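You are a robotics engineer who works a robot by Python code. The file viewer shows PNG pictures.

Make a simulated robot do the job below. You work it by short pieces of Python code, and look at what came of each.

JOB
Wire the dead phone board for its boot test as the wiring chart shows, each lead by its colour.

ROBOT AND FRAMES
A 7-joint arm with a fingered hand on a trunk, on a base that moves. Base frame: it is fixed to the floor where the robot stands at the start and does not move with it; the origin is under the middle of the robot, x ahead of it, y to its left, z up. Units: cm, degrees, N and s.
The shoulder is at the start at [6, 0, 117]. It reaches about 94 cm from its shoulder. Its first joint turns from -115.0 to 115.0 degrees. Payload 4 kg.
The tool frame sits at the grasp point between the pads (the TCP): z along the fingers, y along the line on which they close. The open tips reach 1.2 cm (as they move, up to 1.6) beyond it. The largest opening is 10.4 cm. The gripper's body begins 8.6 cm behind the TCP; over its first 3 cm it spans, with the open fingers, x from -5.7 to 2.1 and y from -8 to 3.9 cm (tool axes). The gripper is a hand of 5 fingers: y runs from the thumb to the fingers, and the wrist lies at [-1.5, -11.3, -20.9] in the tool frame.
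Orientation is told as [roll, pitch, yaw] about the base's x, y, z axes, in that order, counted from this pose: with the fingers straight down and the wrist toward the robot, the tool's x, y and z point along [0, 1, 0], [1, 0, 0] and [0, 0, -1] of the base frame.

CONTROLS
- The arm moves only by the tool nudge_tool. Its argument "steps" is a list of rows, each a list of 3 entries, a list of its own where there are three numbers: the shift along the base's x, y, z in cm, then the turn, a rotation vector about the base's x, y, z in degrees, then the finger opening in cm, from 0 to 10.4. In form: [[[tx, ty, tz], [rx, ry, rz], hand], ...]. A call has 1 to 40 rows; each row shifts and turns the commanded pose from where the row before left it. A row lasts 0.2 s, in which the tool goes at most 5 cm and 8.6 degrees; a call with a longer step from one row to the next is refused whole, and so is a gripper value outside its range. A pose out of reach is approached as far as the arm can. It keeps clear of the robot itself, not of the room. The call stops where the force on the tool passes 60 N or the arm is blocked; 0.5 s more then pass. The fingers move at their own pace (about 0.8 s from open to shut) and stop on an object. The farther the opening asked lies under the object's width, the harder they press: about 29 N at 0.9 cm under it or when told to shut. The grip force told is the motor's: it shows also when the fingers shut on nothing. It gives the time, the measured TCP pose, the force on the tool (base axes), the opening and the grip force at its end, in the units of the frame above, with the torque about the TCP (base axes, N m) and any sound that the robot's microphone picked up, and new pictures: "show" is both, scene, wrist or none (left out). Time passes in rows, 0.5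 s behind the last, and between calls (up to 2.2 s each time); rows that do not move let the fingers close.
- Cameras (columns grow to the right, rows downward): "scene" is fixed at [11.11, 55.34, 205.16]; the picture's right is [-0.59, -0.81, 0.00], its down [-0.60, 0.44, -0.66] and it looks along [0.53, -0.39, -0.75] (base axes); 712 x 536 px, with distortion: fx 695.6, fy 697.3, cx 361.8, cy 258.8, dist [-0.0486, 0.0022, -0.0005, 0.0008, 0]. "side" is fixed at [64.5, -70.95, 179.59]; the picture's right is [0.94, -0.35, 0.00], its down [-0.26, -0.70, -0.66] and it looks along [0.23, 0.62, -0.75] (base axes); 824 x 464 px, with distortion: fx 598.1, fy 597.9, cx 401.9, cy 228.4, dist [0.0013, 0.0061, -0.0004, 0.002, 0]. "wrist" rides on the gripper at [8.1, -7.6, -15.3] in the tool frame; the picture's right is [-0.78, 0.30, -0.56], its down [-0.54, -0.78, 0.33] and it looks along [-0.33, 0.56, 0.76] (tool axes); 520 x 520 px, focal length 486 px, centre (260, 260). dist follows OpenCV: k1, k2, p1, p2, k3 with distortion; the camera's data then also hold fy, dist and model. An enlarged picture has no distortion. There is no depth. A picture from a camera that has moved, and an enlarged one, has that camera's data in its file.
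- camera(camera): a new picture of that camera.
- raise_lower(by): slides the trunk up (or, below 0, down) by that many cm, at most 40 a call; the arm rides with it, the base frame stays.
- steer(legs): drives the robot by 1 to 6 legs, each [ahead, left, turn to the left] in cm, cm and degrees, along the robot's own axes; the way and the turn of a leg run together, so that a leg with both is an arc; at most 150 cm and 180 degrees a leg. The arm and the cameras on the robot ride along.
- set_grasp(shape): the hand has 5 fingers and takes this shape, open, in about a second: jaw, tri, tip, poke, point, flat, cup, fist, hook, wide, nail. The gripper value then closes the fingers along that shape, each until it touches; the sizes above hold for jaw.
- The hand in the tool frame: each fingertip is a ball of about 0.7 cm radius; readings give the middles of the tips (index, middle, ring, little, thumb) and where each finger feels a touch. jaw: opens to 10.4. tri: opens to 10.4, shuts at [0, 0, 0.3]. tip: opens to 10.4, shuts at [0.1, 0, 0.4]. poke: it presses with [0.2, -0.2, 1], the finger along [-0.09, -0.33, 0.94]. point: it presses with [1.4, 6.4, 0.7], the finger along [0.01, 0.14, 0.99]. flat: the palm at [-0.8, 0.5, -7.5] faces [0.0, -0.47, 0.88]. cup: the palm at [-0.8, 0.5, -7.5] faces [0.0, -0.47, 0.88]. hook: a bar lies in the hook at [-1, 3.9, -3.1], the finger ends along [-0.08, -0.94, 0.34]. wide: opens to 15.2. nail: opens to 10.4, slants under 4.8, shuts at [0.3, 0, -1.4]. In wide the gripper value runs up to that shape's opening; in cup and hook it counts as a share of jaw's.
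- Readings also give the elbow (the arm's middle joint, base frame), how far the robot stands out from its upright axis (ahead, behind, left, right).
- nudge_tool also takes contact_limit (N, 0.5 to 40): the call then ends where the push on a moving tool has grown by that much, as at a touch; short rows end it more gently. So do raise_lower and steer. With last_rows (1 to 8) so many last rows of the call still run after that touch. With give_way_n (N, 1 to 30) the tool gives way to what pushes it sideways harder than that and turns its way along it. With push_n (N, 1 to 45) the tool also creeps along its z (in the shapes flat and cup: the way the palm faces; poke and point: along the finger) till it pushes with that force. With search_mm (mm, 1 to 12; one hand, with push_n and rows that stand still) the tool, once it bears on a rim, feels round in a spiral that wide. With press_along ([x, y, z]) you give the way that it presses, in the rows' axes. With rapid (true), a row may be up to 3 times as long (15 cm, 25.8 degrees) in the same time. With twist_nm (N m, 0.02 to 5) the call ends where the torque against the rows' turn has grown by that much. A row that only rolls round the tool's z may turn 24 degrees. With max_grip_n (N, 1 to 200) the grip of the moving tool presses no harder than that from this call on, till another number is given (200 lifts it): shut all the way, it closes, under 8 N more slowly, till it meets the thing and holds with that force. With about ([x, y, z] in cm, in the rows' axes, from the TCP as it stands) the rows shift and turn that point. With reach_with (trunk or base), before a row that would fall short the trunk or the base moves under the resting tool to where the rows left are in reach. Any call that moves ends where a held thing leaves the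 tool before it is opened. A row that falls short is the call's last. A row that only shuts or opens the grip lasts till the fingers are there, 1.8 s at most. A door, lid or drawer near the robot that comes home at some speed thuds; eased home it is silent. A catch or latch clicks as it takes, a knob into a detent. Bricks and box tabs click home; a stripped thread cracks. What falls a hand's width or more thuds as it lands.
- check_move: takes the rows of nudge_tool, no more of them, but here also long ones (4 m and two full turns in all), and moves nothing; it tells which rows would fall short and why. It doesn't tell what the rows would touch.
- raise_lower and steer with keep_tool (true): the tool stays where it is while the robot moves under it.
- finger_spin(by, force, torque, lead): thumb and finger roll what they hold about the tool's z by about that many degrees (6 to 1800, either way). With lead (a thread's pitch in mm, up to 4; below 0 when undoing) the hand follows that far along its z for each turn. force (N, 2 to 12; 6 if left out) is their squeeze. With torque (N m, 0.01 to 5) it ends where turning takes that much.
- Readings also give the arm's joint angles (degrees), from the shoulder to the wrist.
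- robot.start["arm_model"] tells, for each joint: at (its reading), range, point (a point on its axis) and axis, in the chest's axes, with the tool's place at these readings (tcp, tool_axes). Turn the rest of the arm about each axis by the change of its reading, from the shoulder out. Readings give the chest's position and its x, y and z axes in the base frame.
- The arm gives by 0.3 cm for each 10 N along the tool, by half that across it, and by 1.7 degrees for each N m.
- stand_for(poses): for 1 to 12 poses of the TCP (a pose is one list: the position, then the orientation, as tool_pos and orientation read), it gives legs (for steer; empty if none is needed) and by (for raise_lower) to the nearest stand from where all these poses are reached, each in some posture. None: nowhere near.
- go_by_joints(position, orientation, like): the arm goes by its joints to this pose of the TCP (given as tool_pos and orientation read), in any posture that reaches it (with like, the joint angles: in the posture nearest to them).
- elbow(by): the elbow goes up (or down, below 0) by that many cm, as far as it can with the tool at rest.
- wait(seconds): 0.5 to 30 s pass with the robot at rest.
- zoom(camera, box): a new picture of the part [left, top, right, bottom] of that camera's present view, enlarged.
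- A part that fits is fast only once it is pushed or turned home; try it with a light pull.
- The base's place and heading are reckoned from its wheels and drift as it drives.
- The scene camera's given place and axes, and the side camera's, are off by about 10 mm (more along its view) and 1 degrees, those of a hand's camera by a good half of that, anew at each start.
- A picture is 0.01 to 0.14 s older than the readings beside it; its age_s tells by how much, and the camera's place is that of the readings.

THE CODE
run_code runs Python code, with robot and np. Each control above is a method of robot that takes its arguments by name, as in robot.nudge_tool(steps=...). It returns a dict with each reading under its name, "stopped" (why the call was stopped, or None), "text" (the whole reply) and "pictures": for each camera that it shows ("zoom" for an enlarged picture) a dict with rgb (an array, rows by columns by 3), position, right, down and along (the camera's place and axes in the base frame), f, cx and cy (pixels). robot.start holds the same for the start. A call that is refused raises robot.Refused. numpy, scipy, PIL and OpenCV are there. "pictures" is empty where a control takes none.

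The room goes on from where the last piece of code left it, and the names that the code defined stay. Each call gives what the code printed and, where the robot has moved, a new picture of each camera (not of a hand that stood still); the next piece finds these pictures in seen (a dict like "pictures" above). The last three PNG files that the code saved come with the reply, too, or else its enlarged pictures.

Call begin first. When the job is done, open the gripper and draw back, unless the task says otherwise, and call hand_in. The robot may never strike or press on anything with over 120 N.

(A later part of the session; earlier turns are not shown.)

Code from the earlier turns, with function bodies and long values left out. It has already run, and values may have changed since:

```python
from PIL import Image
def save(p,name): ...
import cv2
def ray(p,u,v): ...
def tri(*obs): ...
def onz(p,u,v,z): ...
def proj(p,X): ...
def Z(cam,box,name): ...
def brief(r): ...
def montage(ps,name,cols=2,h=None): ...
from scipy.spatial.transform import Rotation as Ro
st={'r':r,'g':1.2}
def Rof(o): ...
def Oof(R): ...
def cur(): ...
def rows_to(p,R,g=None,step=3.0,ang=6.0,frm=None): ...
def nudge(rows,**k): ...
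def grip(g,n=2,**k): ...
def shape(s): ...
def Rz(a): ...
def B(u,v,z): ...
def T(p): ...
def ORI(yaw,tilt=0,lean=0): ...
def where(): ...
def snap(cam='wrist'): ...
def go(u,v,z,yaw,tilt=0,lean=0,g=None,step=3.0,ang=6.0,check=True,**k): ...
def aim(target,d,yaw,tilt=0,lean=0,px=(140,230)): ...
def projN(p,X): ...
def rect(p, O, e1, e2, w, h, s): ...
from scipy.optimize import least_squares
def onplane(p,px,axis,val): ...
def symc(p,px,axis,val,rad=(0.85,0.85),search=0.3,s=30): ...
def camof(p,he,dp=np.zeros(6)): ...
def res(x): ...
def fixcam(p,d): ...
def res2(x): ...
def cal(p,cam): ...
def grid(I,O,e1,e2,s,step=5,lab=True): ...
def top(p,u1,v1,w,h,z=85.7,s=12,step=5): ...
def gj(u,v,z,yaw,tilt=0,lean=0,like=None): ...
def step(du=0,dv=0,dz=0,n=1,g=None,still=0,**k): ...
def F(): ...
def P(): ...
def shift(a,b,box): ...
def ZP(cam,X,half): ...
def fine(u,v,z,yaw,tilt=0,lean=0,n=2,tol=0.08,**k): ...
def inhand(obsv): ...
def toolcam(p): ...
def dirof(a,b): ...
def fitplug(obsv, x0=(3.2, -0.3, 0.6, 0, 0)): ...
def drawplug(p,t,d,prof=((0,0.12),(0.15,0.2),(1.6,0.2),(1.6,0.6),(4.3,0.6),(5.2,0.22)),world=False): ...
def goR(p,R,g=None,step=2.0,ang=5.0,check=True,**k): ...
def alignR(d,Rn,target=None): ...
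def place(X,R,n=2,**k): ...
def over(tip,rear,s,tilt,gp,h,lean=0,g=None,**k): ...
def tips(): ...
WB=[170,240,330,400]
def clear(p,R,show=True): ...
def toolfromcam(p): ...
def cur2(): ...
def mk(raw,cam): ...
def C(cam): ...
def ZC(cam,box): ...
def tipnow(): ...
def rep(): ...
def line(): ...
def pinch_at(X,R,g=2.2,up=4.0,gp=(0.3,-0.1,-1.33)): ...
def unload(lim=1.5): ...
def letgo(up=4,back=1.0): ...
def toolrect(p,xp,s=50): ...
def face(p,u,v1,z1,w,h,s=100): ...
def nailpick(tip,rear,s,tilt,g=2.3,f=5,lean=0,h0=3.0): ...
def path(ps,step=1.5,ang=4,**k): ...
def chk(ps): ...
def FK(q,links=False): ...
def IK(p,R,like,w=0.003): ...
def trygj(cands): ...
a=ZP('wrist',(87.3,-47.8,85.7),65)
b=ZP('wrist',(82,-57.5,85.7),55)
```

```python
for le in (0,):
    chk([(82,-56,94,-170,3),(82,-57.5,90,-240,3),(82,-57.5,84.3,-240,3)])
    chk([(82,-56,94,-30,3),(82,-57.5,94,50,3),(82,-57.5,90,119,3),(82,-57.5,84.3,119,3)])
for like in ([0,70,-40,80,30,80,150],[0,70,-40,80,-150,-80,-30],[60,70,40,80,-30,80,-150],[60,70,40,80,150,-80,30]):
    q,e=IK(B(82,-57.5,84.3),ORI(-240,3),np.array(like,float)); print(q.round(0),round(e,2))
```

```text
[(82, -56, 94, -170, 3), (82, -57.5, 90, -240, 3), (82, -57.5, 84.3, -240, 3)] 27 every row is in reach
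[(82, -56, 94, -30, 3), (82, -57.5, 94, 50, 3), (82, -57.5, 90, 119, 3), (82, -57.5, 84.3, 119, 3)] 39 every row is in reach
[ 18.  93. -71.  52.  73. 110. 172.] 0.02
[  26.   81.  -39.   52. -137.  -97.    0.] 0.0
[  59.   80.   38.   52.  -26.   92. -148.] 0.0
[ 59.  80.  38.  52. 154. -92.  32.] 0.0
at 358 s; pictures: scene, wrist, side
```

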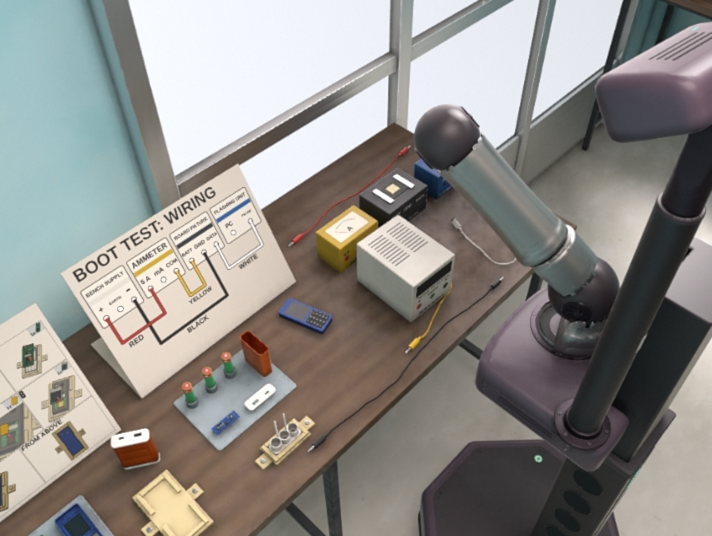

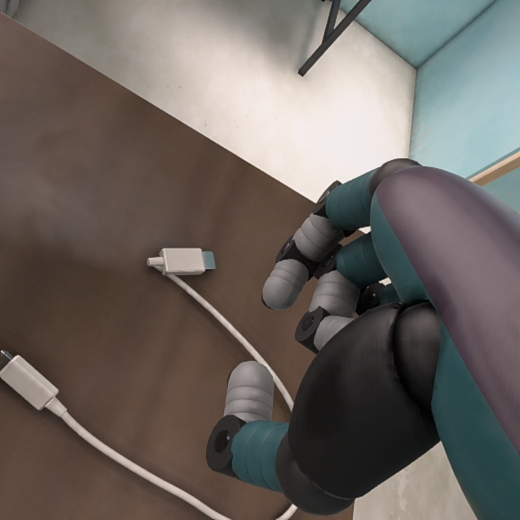

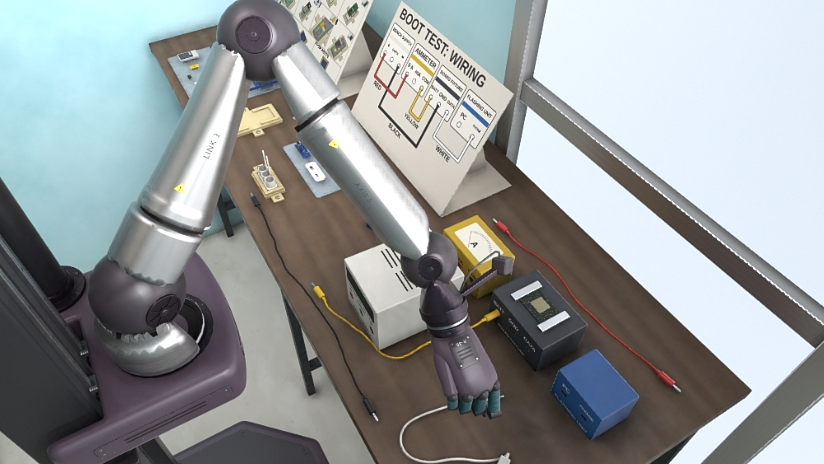

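```python
go(81,-56,92,-62,2)
o=nailpick((83.03,-57.03),(80.85,-58.26),1.6,1,g=2.5)
if o:
    ok=path([(82.5,-59,86,0,1),(85,-59.5,86,72,1)],step=1.5,ang=5)
    if ok:
        step(dz=-1.6,n=4,contact_limit=2.5); where(); b=ZC('wrist',WB)
        grip(2.6); step(dz=7,n=3)
        montage(list(o)+[b],'a1.png',cols=3)
```

```text
uvz [ 81.42 -58.03  84.54] yaw -60.2 tilt 1.2 yz 0.005 F [-0.6 -0.2  3.3] gap 2.4 gf 0.0 stop None J [17.4, 56.5, -27.2, 109.4, -12.9, -16.5, 47.6]
  gap 2.4 gf 0.0 tips [0.26, 2.02, -1.28] [-0.96, -0.38, -4.7] [0.21, -2.03, -1.54] touch None
  gap 1.19 gf 5.1 tips [0.27, 1.33, -1.32] [-0.92, -0.28, -5.68] [0.18, -1.51, -1.52] touch [[0.43, 0.79, -1.01], None, None, None, [0.02, -0.94, -1.02]]
  gap 1.15 gf 5.1 tips [0.27, 1.33, -1.32] [-0.92, -0.28, -5.68] [0.18, -1.51, -1.52] touch [[0.36, 0.7, -1.07], None, None, None, [0.12, -0.9, -1.13]]
uvz [ 84.86 -59.47  86.02] yaw 71.8 tilt 1.2 yz -0.002 F [-0.6 -0.6 -0.7] gap 1.14 gf 5.0 stop None J [44.3, 71.3, -13.0, 57.2, -137.2, -80.5, 39.3]
  gap 1.14 gf 5.0 tips [0.36, 1.11, -1.28] [-0.92, -0.28, -5.68] [0.18, -1.51, -1.52] touch [[0.43, 0.7, -1.02], None, None, None, [0.04, -0.95, -1.18]]
uvz [ 84.83 -59.54  84.6 ] yaw 71.8 tilt 1.2 yz -0.002 F [-0.8 -0.2  0.7] gap 1.14 gf 4.9 stop None J [44.3, 73.2, -13.0, 56.4, -136.8, -79.7, 38.8]
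at 381 s; pictures: scene, wrist, side, a1.png
```

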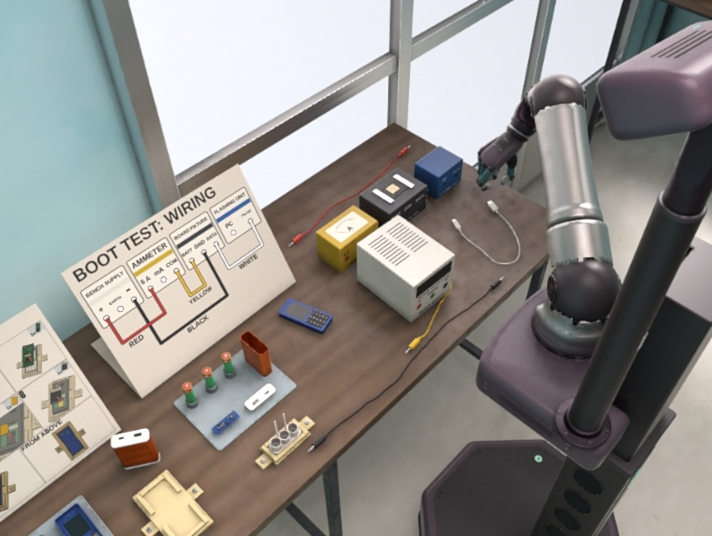

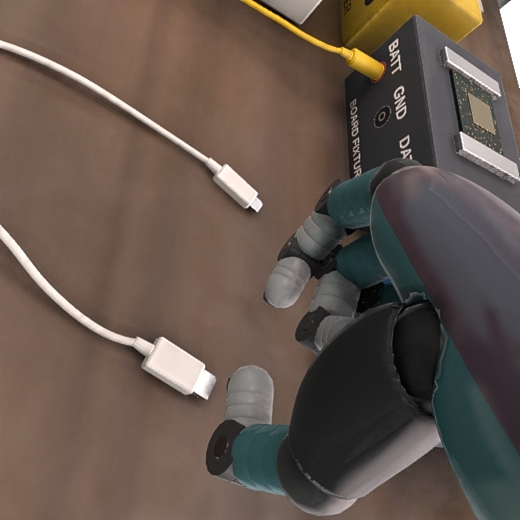

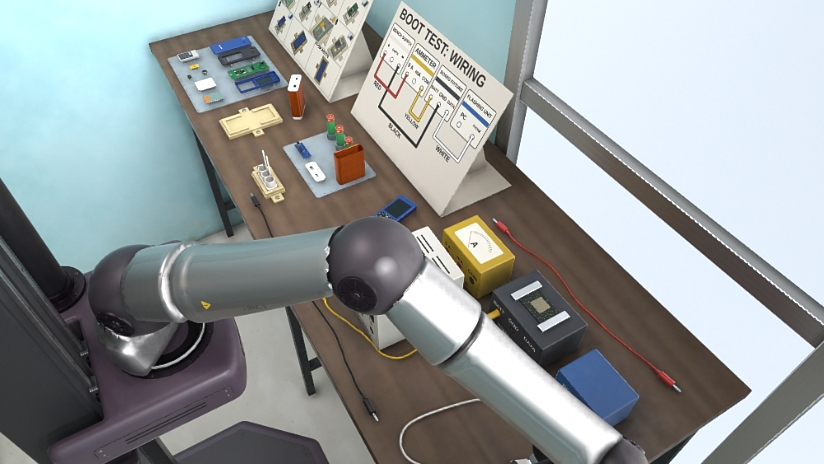

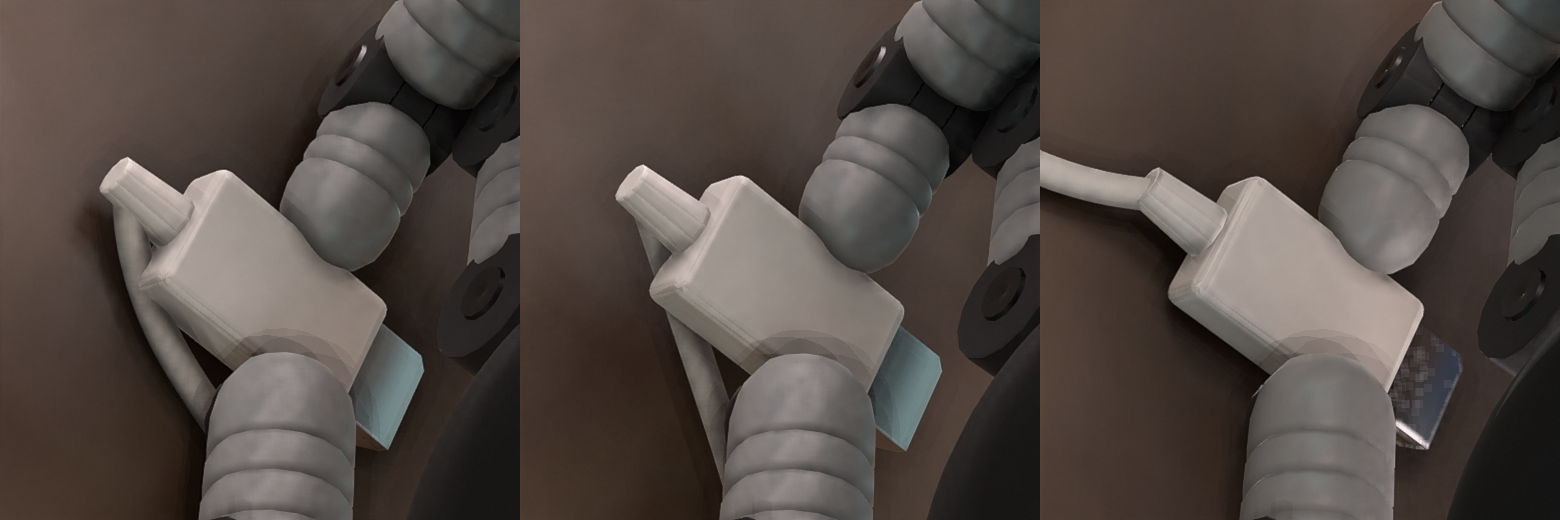

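```python
b0=ZP('wrist',(87.3,-47.8,85.7),45)
path([(84,-58,94,0,2),(81,-60,93,-100,2)],step=3,ang=7)
a=ZP('wrist',(85,-59.5,85.7),65)
montage([top(b0,91,-44.5,6.5,7,z=85.92,s=100,step=1),top(a,88.5,-56.5,6.5,7,z=86.07,s=100,step=1)],'a1.png')
```

```text
uvz [ 80.97 -60.05  92.86] yaw -100.1 tilt 1.6 yz 0.002 F [-0.4  0.6 -0.3] gap 2.64 gf 0.0 stop None J [6.0, 49.9, -36.9, 102.5, -20.4, 21.0, 90.7]
  gap 2.64 gf 0.0 tips [0.25, 2.15, -1.46] [-0.78, -0.35, -4.75] [0.19, -2.09, -1.5] touch None
at 388 s; pictures: scene, wrist, side, a1.png
```

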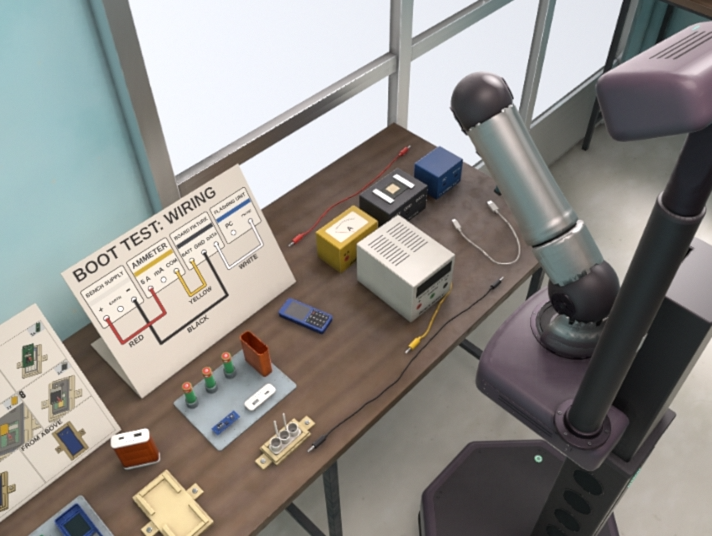

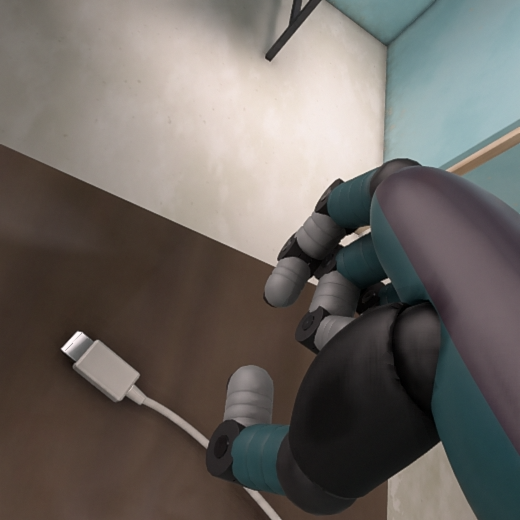

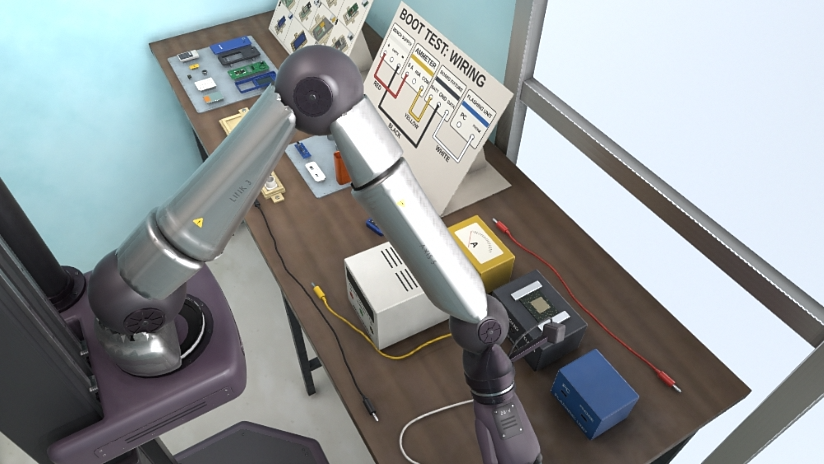

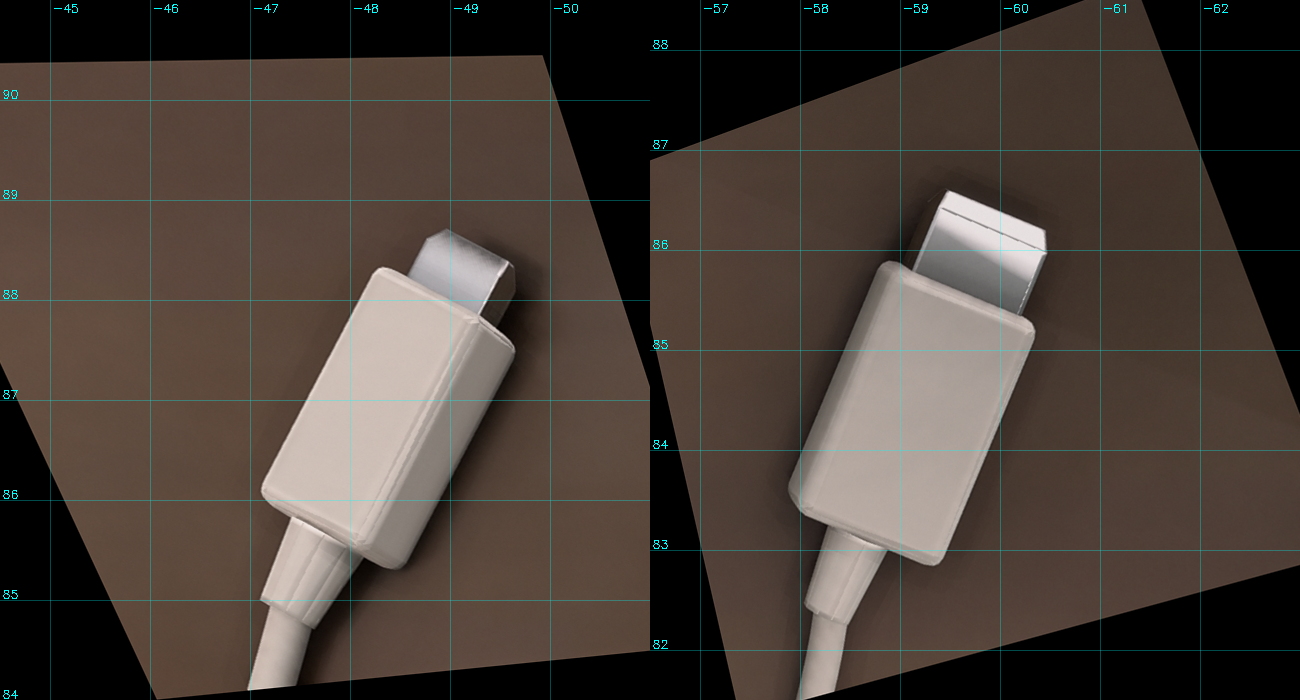

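```python
go(84,-49,92,-115,2); where()
a=ZP('wrist',(87.1,-48.2,85.7),65); c=ZP('scene',(87.1,-48.2,85.7),59)
montage([top(q,90,-45.5,5.5,6,z=85.92,s=110,step=1) for q in (a,c)],'a1.png')
```

```text
uvz [ 84.01 -48.99  92.05] yaw -115.3 tilt 2.1 yz 0.000 F [-0.9 -0.8 -0.3] gap 2.64 gf 0.1 stop None J [-10.0, 52.3, -37.5, 100.7, -13.0, 38.9, 110.3]
at 389 s; pictures: scene, wrist, side, a1.png
```

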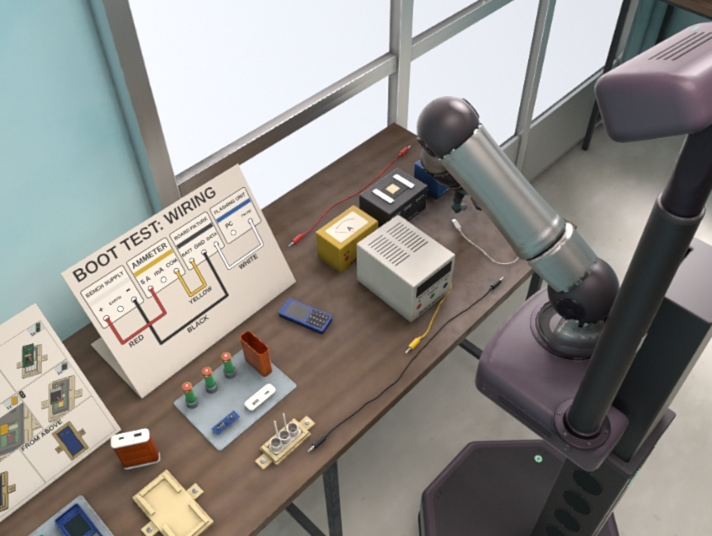

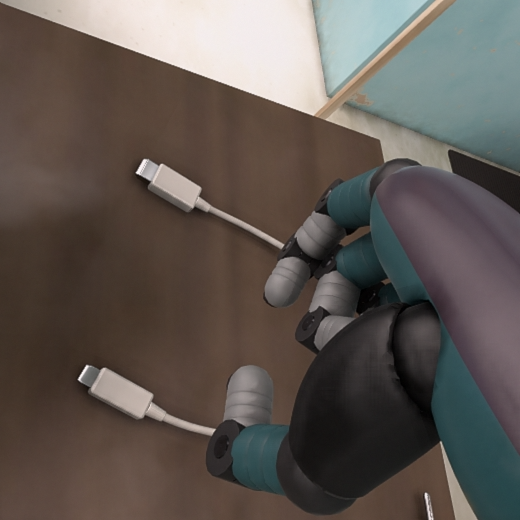

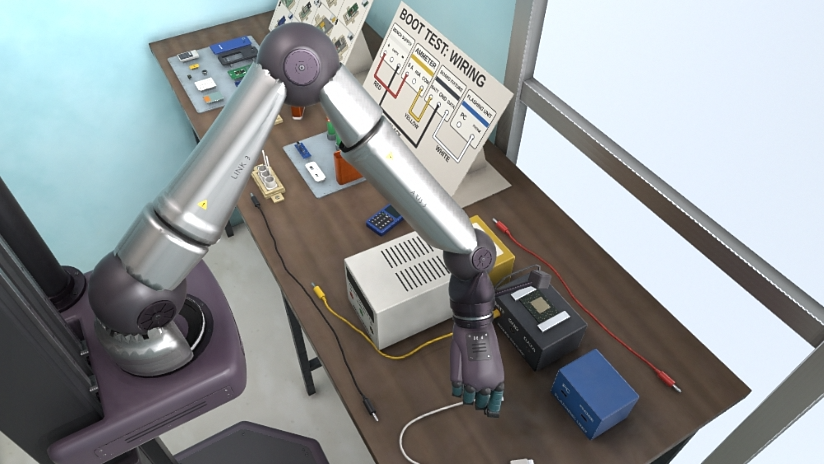

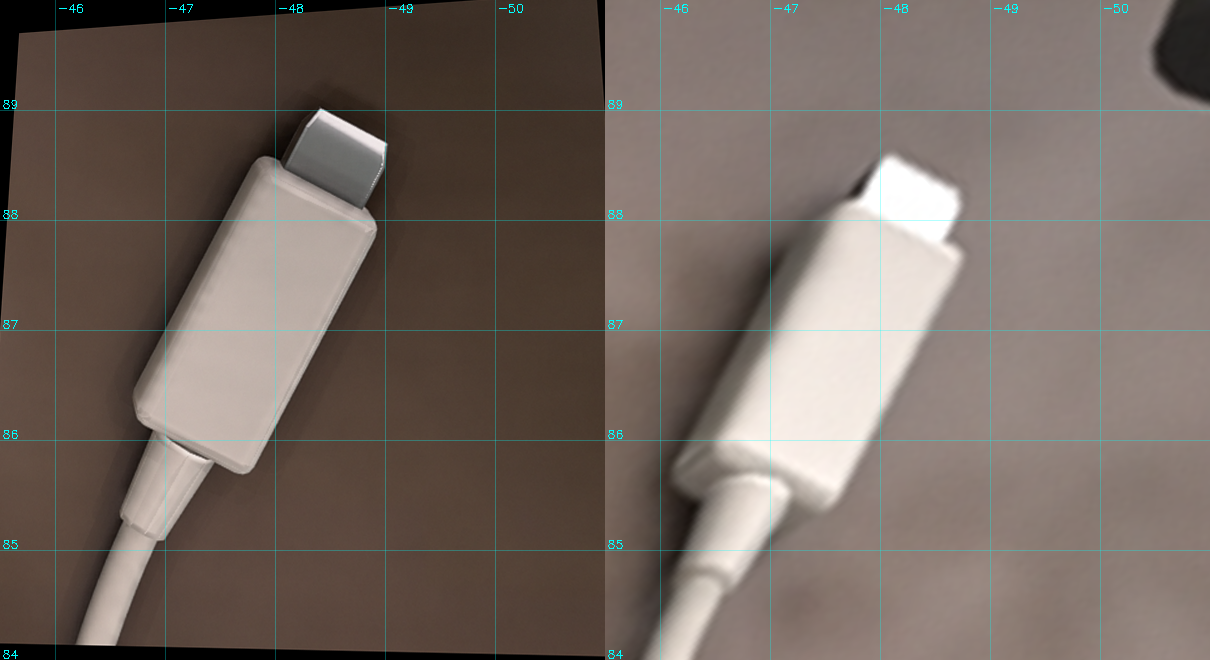

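```python
o=nailpick((88.76,-48.77),(87.0,-47.88),2.35,1,g=2.2)
if o:
    ok=path([(88.5,-46,87.7,-100,1),(91,-44.9,87.7,-90,1)],step=2,ang=6)
    b=ZC('wrist',WB); d=ZP('scene',P()+(1.5,0,1.1),59); c=ZP('side',P()+(1.5,0,1.1),69)
    big=cv2.resize(np.asarray(b['rgb']).astype(np.uint8)[130:470,30:470],None,fx=2,fy=2,interpolation=cv2.INTER_CUBIC)
    Image.fromarray(big).save('a1.png'); montage([d,c],'a2.png')
```

```text
uvz [ 86.34 -47.63  84.18] yaw -116.8 tilt 0.9 yz 0.000 F [-0.4  0.8  3.7] gap 2.24 gf 0.0 stop None J [-8.5, 64.4, -33.8, 92.3, -8.6, 38.9, 113.9]
  gap 2.24 gf 0.0 tips [0.21, 1.85, -1.41] [-0.91, -0.45, -4.66] [0.22, -1.9, -1.59] touch [[0.62, 1.37, -0.74], None, None, None, [0.08, -1.81, -0.71]]
  gap 1.01 gf 5.0 tips [0.4, 1.09, -1.32] [-0.86, -0.35, -4.95] [0.25, -1.32, -1.62] touch [[0.36, 0.97, -0.95], None, None, None, [0.34, -0.7, -1.32]]
  gap 0.7 gf 4.8 tips [0.28, 1.01, -1.28] [-0.83, -0.27, -5.72] [0.25, -1.32, -1.55] touch [[0.19, 0.47, -1.16], None, None, None, [0.25, -0.76, -1.18]]
uvz [ 91.17 -44.91  87.66] yaw -89.6 tilt 1.3 yz 0.003 F [-0.9  0.   0.1] gap 0.7 gf 5.1 stop None J [-13.6, 58.3, -34.8, 97.4, -18.5, 25.5, 101.6]
  gap 0.7 gf 5.1 tips [0.28, 1.01, -1.28] [-0.83, -0.27, -5.72] [0.25, -1.32, -1.55] touch [[0.12, 0.55, -1.09], None, None, None, [0.13, -0.71, -1.25]]
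at 400 s; pictures: scene, wrist, side, a1.png, a2.png
```

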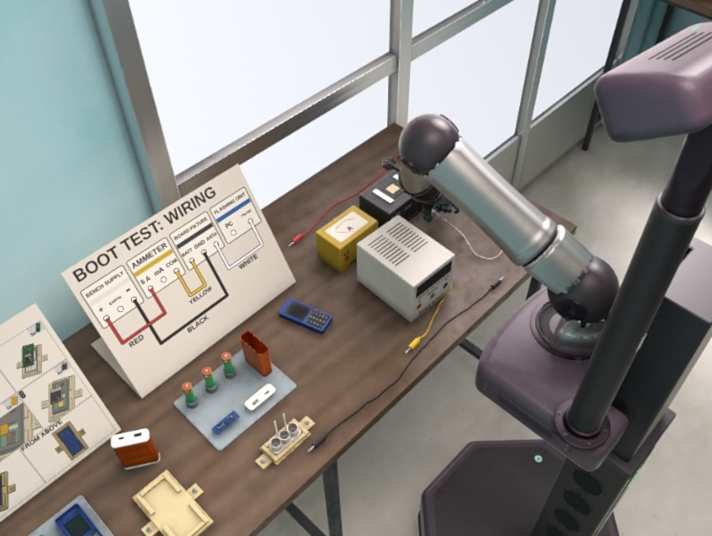

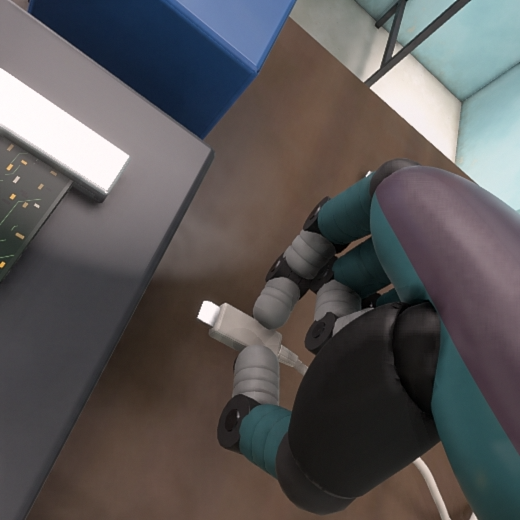

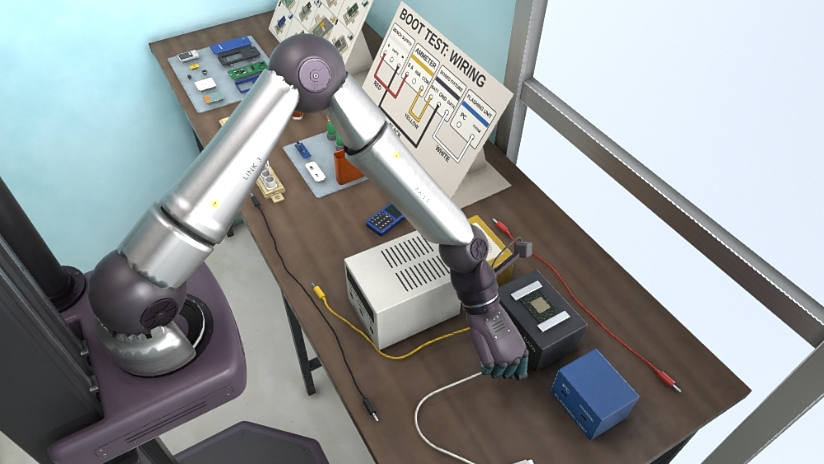

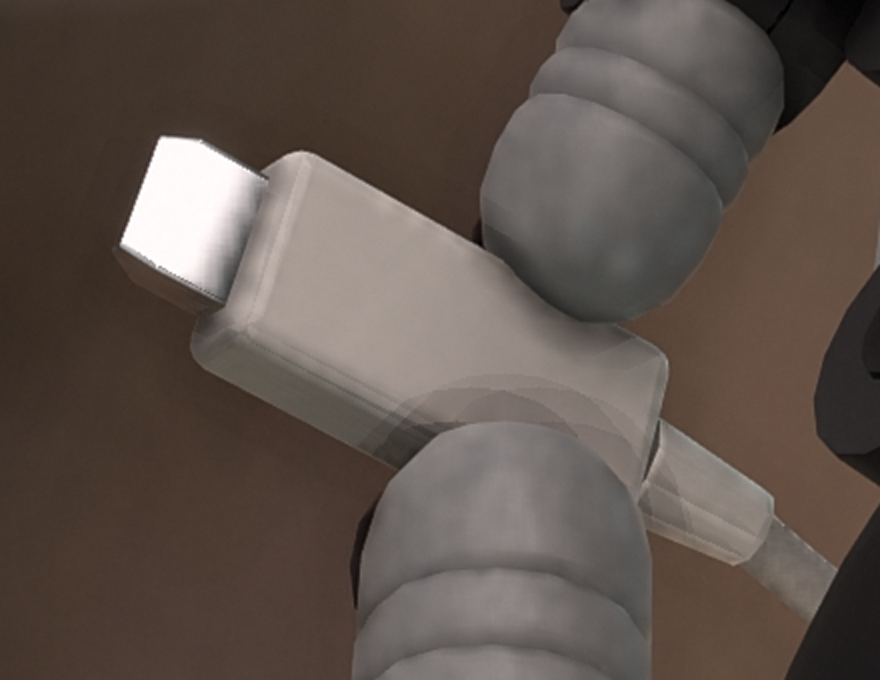

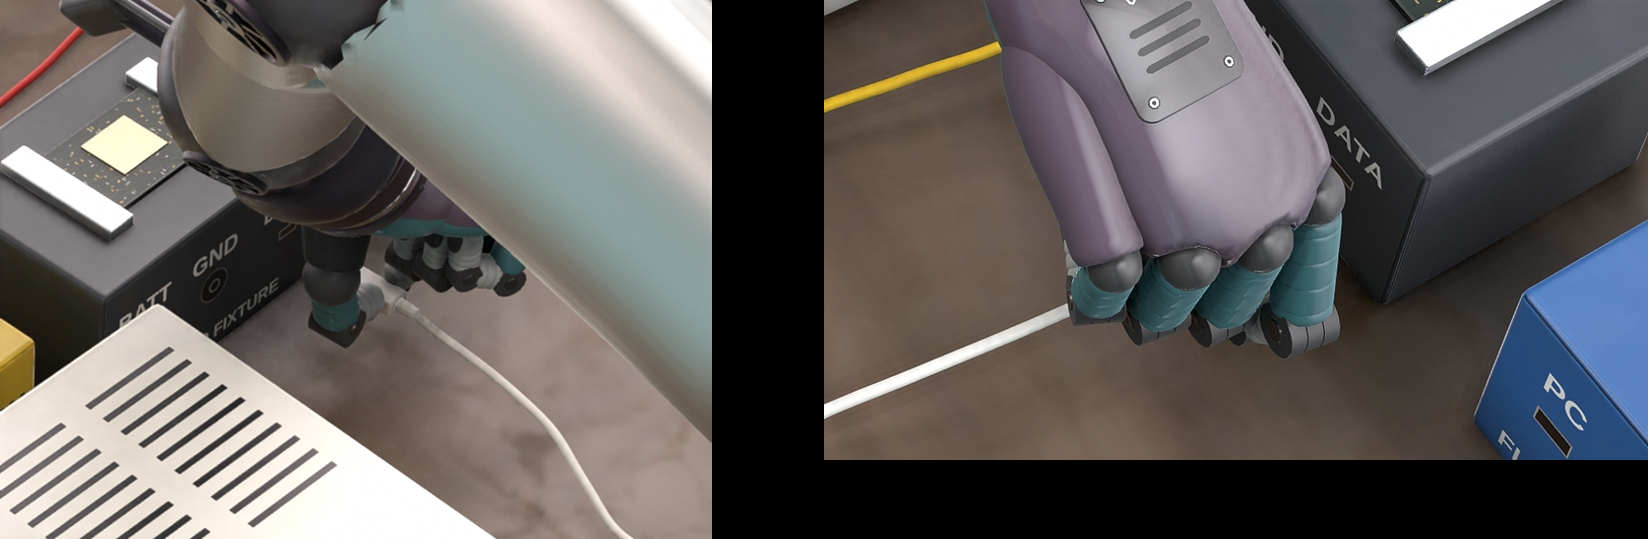

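```python
UC=dict(tl=0.65,tw=0.84,th=0.25,L=2.6,W=1.2,H=0.65,rl=0.9)
def plugR(a): return Ro.from_euler('zyx',[a[0],a[1],a[2]],degrees=True).as_matrix()
def boxedges(x0,x1,w,h):
    V=np.array([[x,y,z] for x in (x0,x1) for y in (-w/2,w/2) for z in (-h/2,h/2)])
    return [(V[i],V[j]) for i in range(8) for j in range(i+1,8) if (np.abs(V[i]-V[j])>1e-9).sum()==1]
def drawusb(p,t,Rp,M,k=1):
    c=toolcam(p); I=cv2.resize(np.asarray(p['rgb']).astype(np.uint8),None,fx=k,fy=k,interpolation=cv2.INTER_CUBIC)
    E=boxedges(0,-M['tl'],M['tw'],M['th'])+boxedges(-M['tl'],-M['tl']-M['L'],M['W'],M['H'])+boxedges(-M['tl']-M['L']-M['rl'],-M['tl']-M['L']-M['rl']-0.01,0.3,0.3)
    for a_,b_ in E:
        q=(projN(c,np.array([a_,b_])@Rp.T+t)+0.5)*k-0.5
        cv2.line(I,tuple((q[0]*16).astype(int)),tuple((q[1]*16).astype(int)),(0,255,255),1,cv2.LINE_AA,4)
    return I
def fitusb(pic,pts,M,zg=-1.05,extra=None):
    c=toolcam(pic); sc=c['f']/17
    def rs(x):
        t=x[:3];Rp=plugR(x[3:6]);r=[]
        for X,px in pts: r+=list((projN(c,Rp@np.array(X)+t)[0]-px)/sc/0.025)
        d=Rp[:,0]; g=t+d*(0.3-t[0])/d[0]
        r+=[(g[2]-zg)/0.08,x[4]/8,x[5]/5]
        if extra:
            c2=toolcam(extra[0]); s2=c2['f']/((t-c2['position'])@c2['along'])
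            for X,px in extra[1]: r+=list((projN(c2,Rp@np.array(X)+t)[0]-px)/s2/0.12)
        return np.array(r)
    s=least_squares(rs,[2.7,0,-1,0,0,0]); print('t',s.x[:3].round(2),'yaw,pitch,roll',s.x[3:].round(1),'res',np.abs(s.fun).max().round(1),'sd',np.sqrt(np.diag(np.linalg.inv(s.jac.T@s.jac))).round(2))
    return s.x[:3],plugR(s.x[3:6])
E2=lambda x,y:(x/2+30-0.25,y/2+130-0.25)
e=0.04
pts=[((0,0.34,-0.07),E2(160,137)),((0,-0.34,-0.07),E2(120,246)),((-0.65,0.42,-0.125),E2(268,180)),((-0.65,-0.42,-0.125),E2(226,302)),
((-0.65-e,0.6-e,-0.325+e),E2(308,156)),((-0.65-e,-0.6+e,-0.325+e),E2(246,328)),((-3.25+e,0.6-e,-0.325+e),E2(666,356)),((-0.65-e,-0.6+e,0.325-e),E2(194,354)),((-4.15,0,0),E2(753,531))]
pt,Rp=fitusb(b,pts,UC,extra=(d,[((-4.15,0,0),(415,315))])); pd=Rp[:,0]
montage([drawusb(b,pt,Rp,UC,2)[260:940,60:940],drawusb(o[0],pt,Rp,UC,2)[260:940,60:940],drawusb(d,pt,Rp,UC,3)[600:1280,700:1580]],'a1.png',cols=2)
```

```text
t [ 2.72 -0.25 -0.87] yaw,pitch,roll [-0.5 -3.5  4.4] res 1.6 sd [0.03 0.05 0.09 0.59 0.97 1.83]
at 400 s; pictures: a1.png
```

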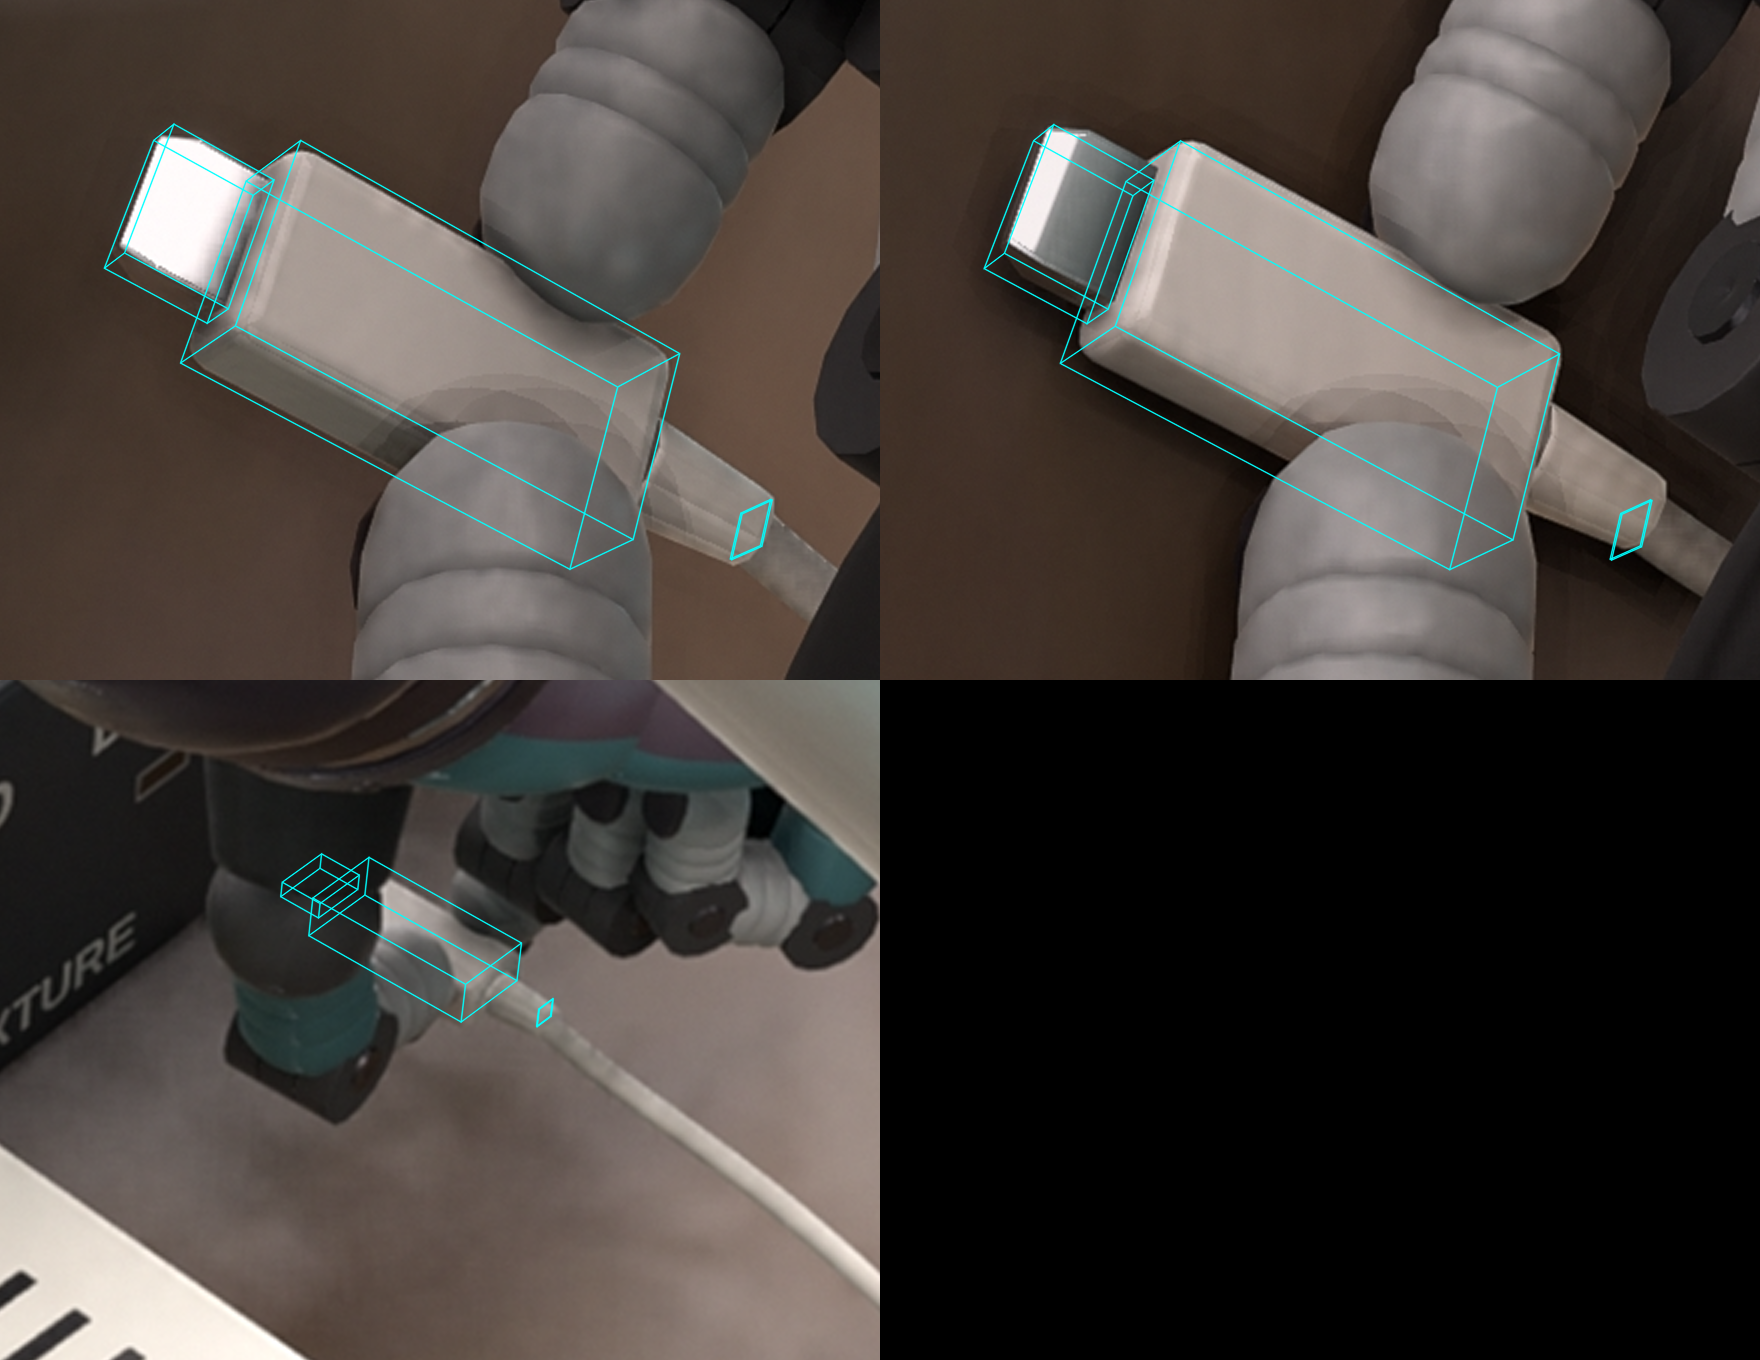

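```python
pt=np.array([2.74,-0.28,-0.93]); Rp=plugR([-0.5,-2,1.5]); pd=Rp[:,0]
def usbR(Rp): return ORI(-90,0,0)@Rp.T
Rg=usbR(Rp); SK=np.array([96.42,-44.84,88.78])
place(SK+(-0.5,0,0),Rg,contact_limit=3)
def creep(SK,n=6,d=0.2,lim=2.2,until=None):
    for i in range(n):
        e=SK-tipnow()[0] if i==0 else np.zeros(3)
        r=step(du=d,dv=0.6*e[1],dz=0.6*e[2],still=1); rep()
        if r['stopped'] or F()[0]<-lim: break
        if until and tipnow()[0][0]>until: break
creep(SK,6,0.2)
tips(); line()
b=ZC('wrist',WB); d=ZP('scene',SK-(1,0,0),59)
montage([drawusb(b,pt,Rp,UC),d],'a1.png')
```

```text
tip [ 95.97 -44.75  88.88] [1.    0.    0.002] F [-0.1  0.2  0. ] gf 4.8
tip [ 96.11 -44.84  88.81] F [0.1 0.5 0.2] gf 5.0 gap 0.72 []
tip [ 96.34 -44.82  88.8 ] F [ 0.2  0.8 -0.3] gf 4.4 gap 0.72 []
tip [ 96.53 -44.86  88.78] F [-2.3  0.2  0. ] gf 4.9 gap 0.72 []
  gap 0.72 gf 4.9 tips [0.28, 1.01, -1.28] [-0.83, -0.27, -5.72] [0.23, -1.31, -1.44] touch [[0.06, 0.51, -1.08], None, None, None, [0.18, -0.79, -1.16]]
F tool [-2.3 -0.2 -0.1] line through (tool) [ 0.   0.  -0.5]
at 403 s; pictures: scene, wrist, side, a1.png
```

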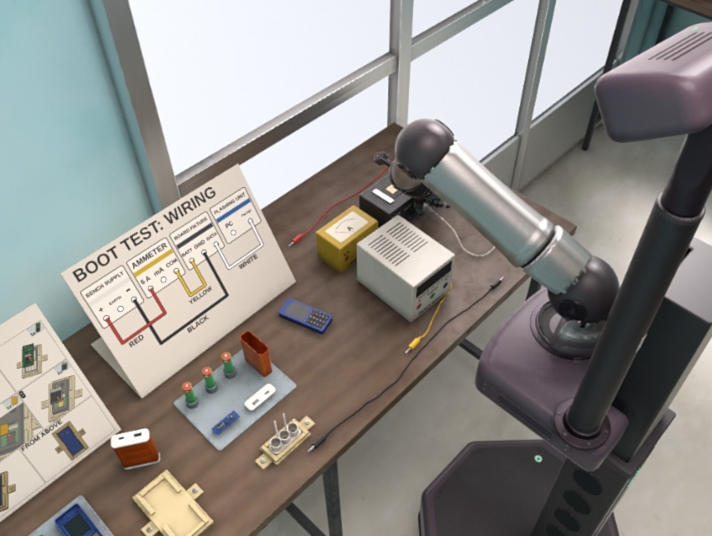

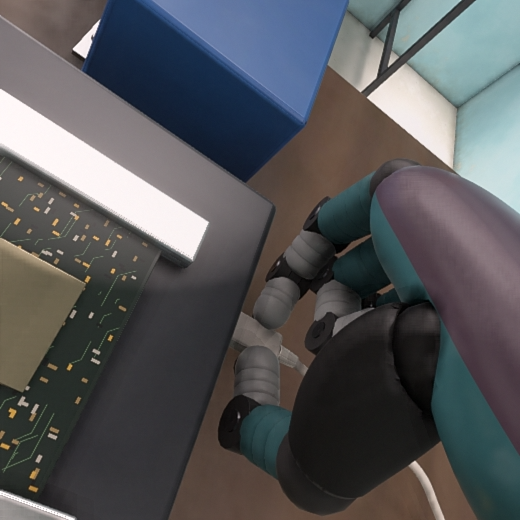

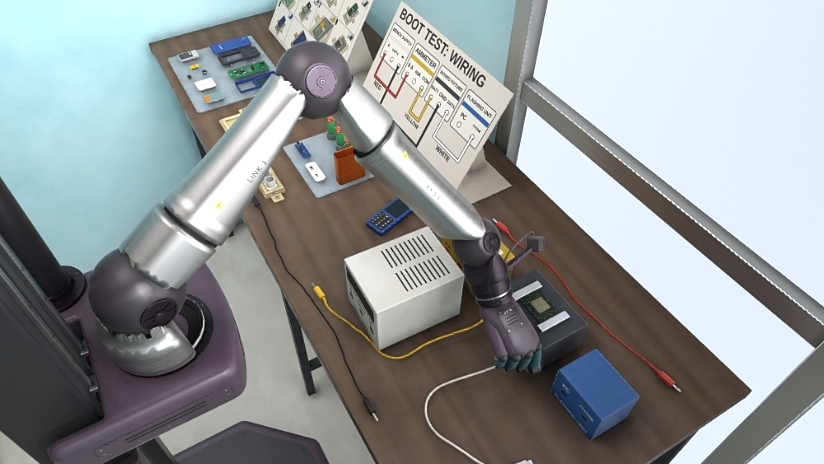

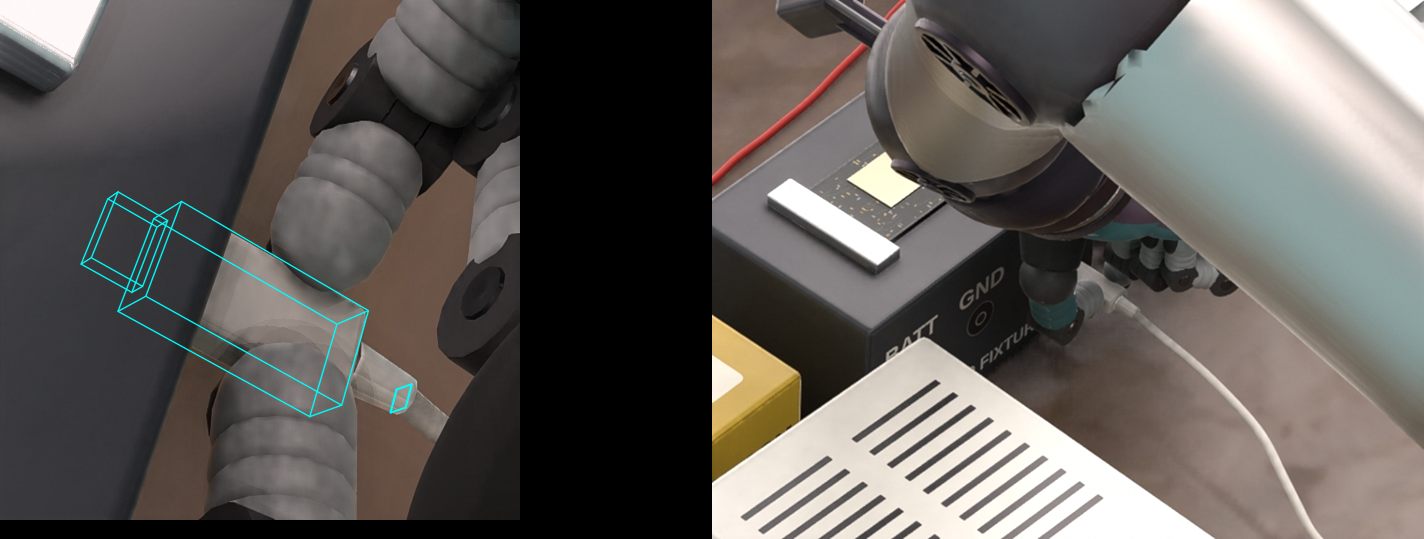

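```python
grip(0,n=1,max_grip_n=12); rep()
for i in range(3):
    r=step(du=0.2,still=1); rep()
    if F()[0]<-7: break
tips(); line()
b=ZC('wrist',WB); d=ZP('scene',SK-(1,0,0),59)
montage([drawusb(b,pt,Rp,UC),drawusb(d,pt,Rp,UC)],'a1.png')
```

```text
tip [ 96.55 -44.87  88.78] F [-2.2 -0.3 -0.4] gf 12.0 gap 0.76 []
tip [ 96.59 -44.84  88.75] F [-3.8 -0.4 -0.2] gf 12.2 gap 0.76 []
tip [ 96.76 -44.86  88.79] F [-5.7 -0.7  0.4] gf 11.9 gap 0.76 []
tip [ 96.93 -44.94  88.73] F [-7.   0.1  0.1] gf 12.4 gap 0.76 []
  gap 0.76 gf 12.4 tips [0.39, 0.98, -1.44] [-0.89, -0.25, -5.78] [0.01, -1.31, -1.5] touch [[0.0, 0.42, -0.91], None, None, None, [-0.1, -0.81, -0.97]]
F tool [-7.   0.  -0.4] line through (tool) [ 0.   0.2 -0.9]
at 406 s; pictures: scene, wrist, side, a1.png
```

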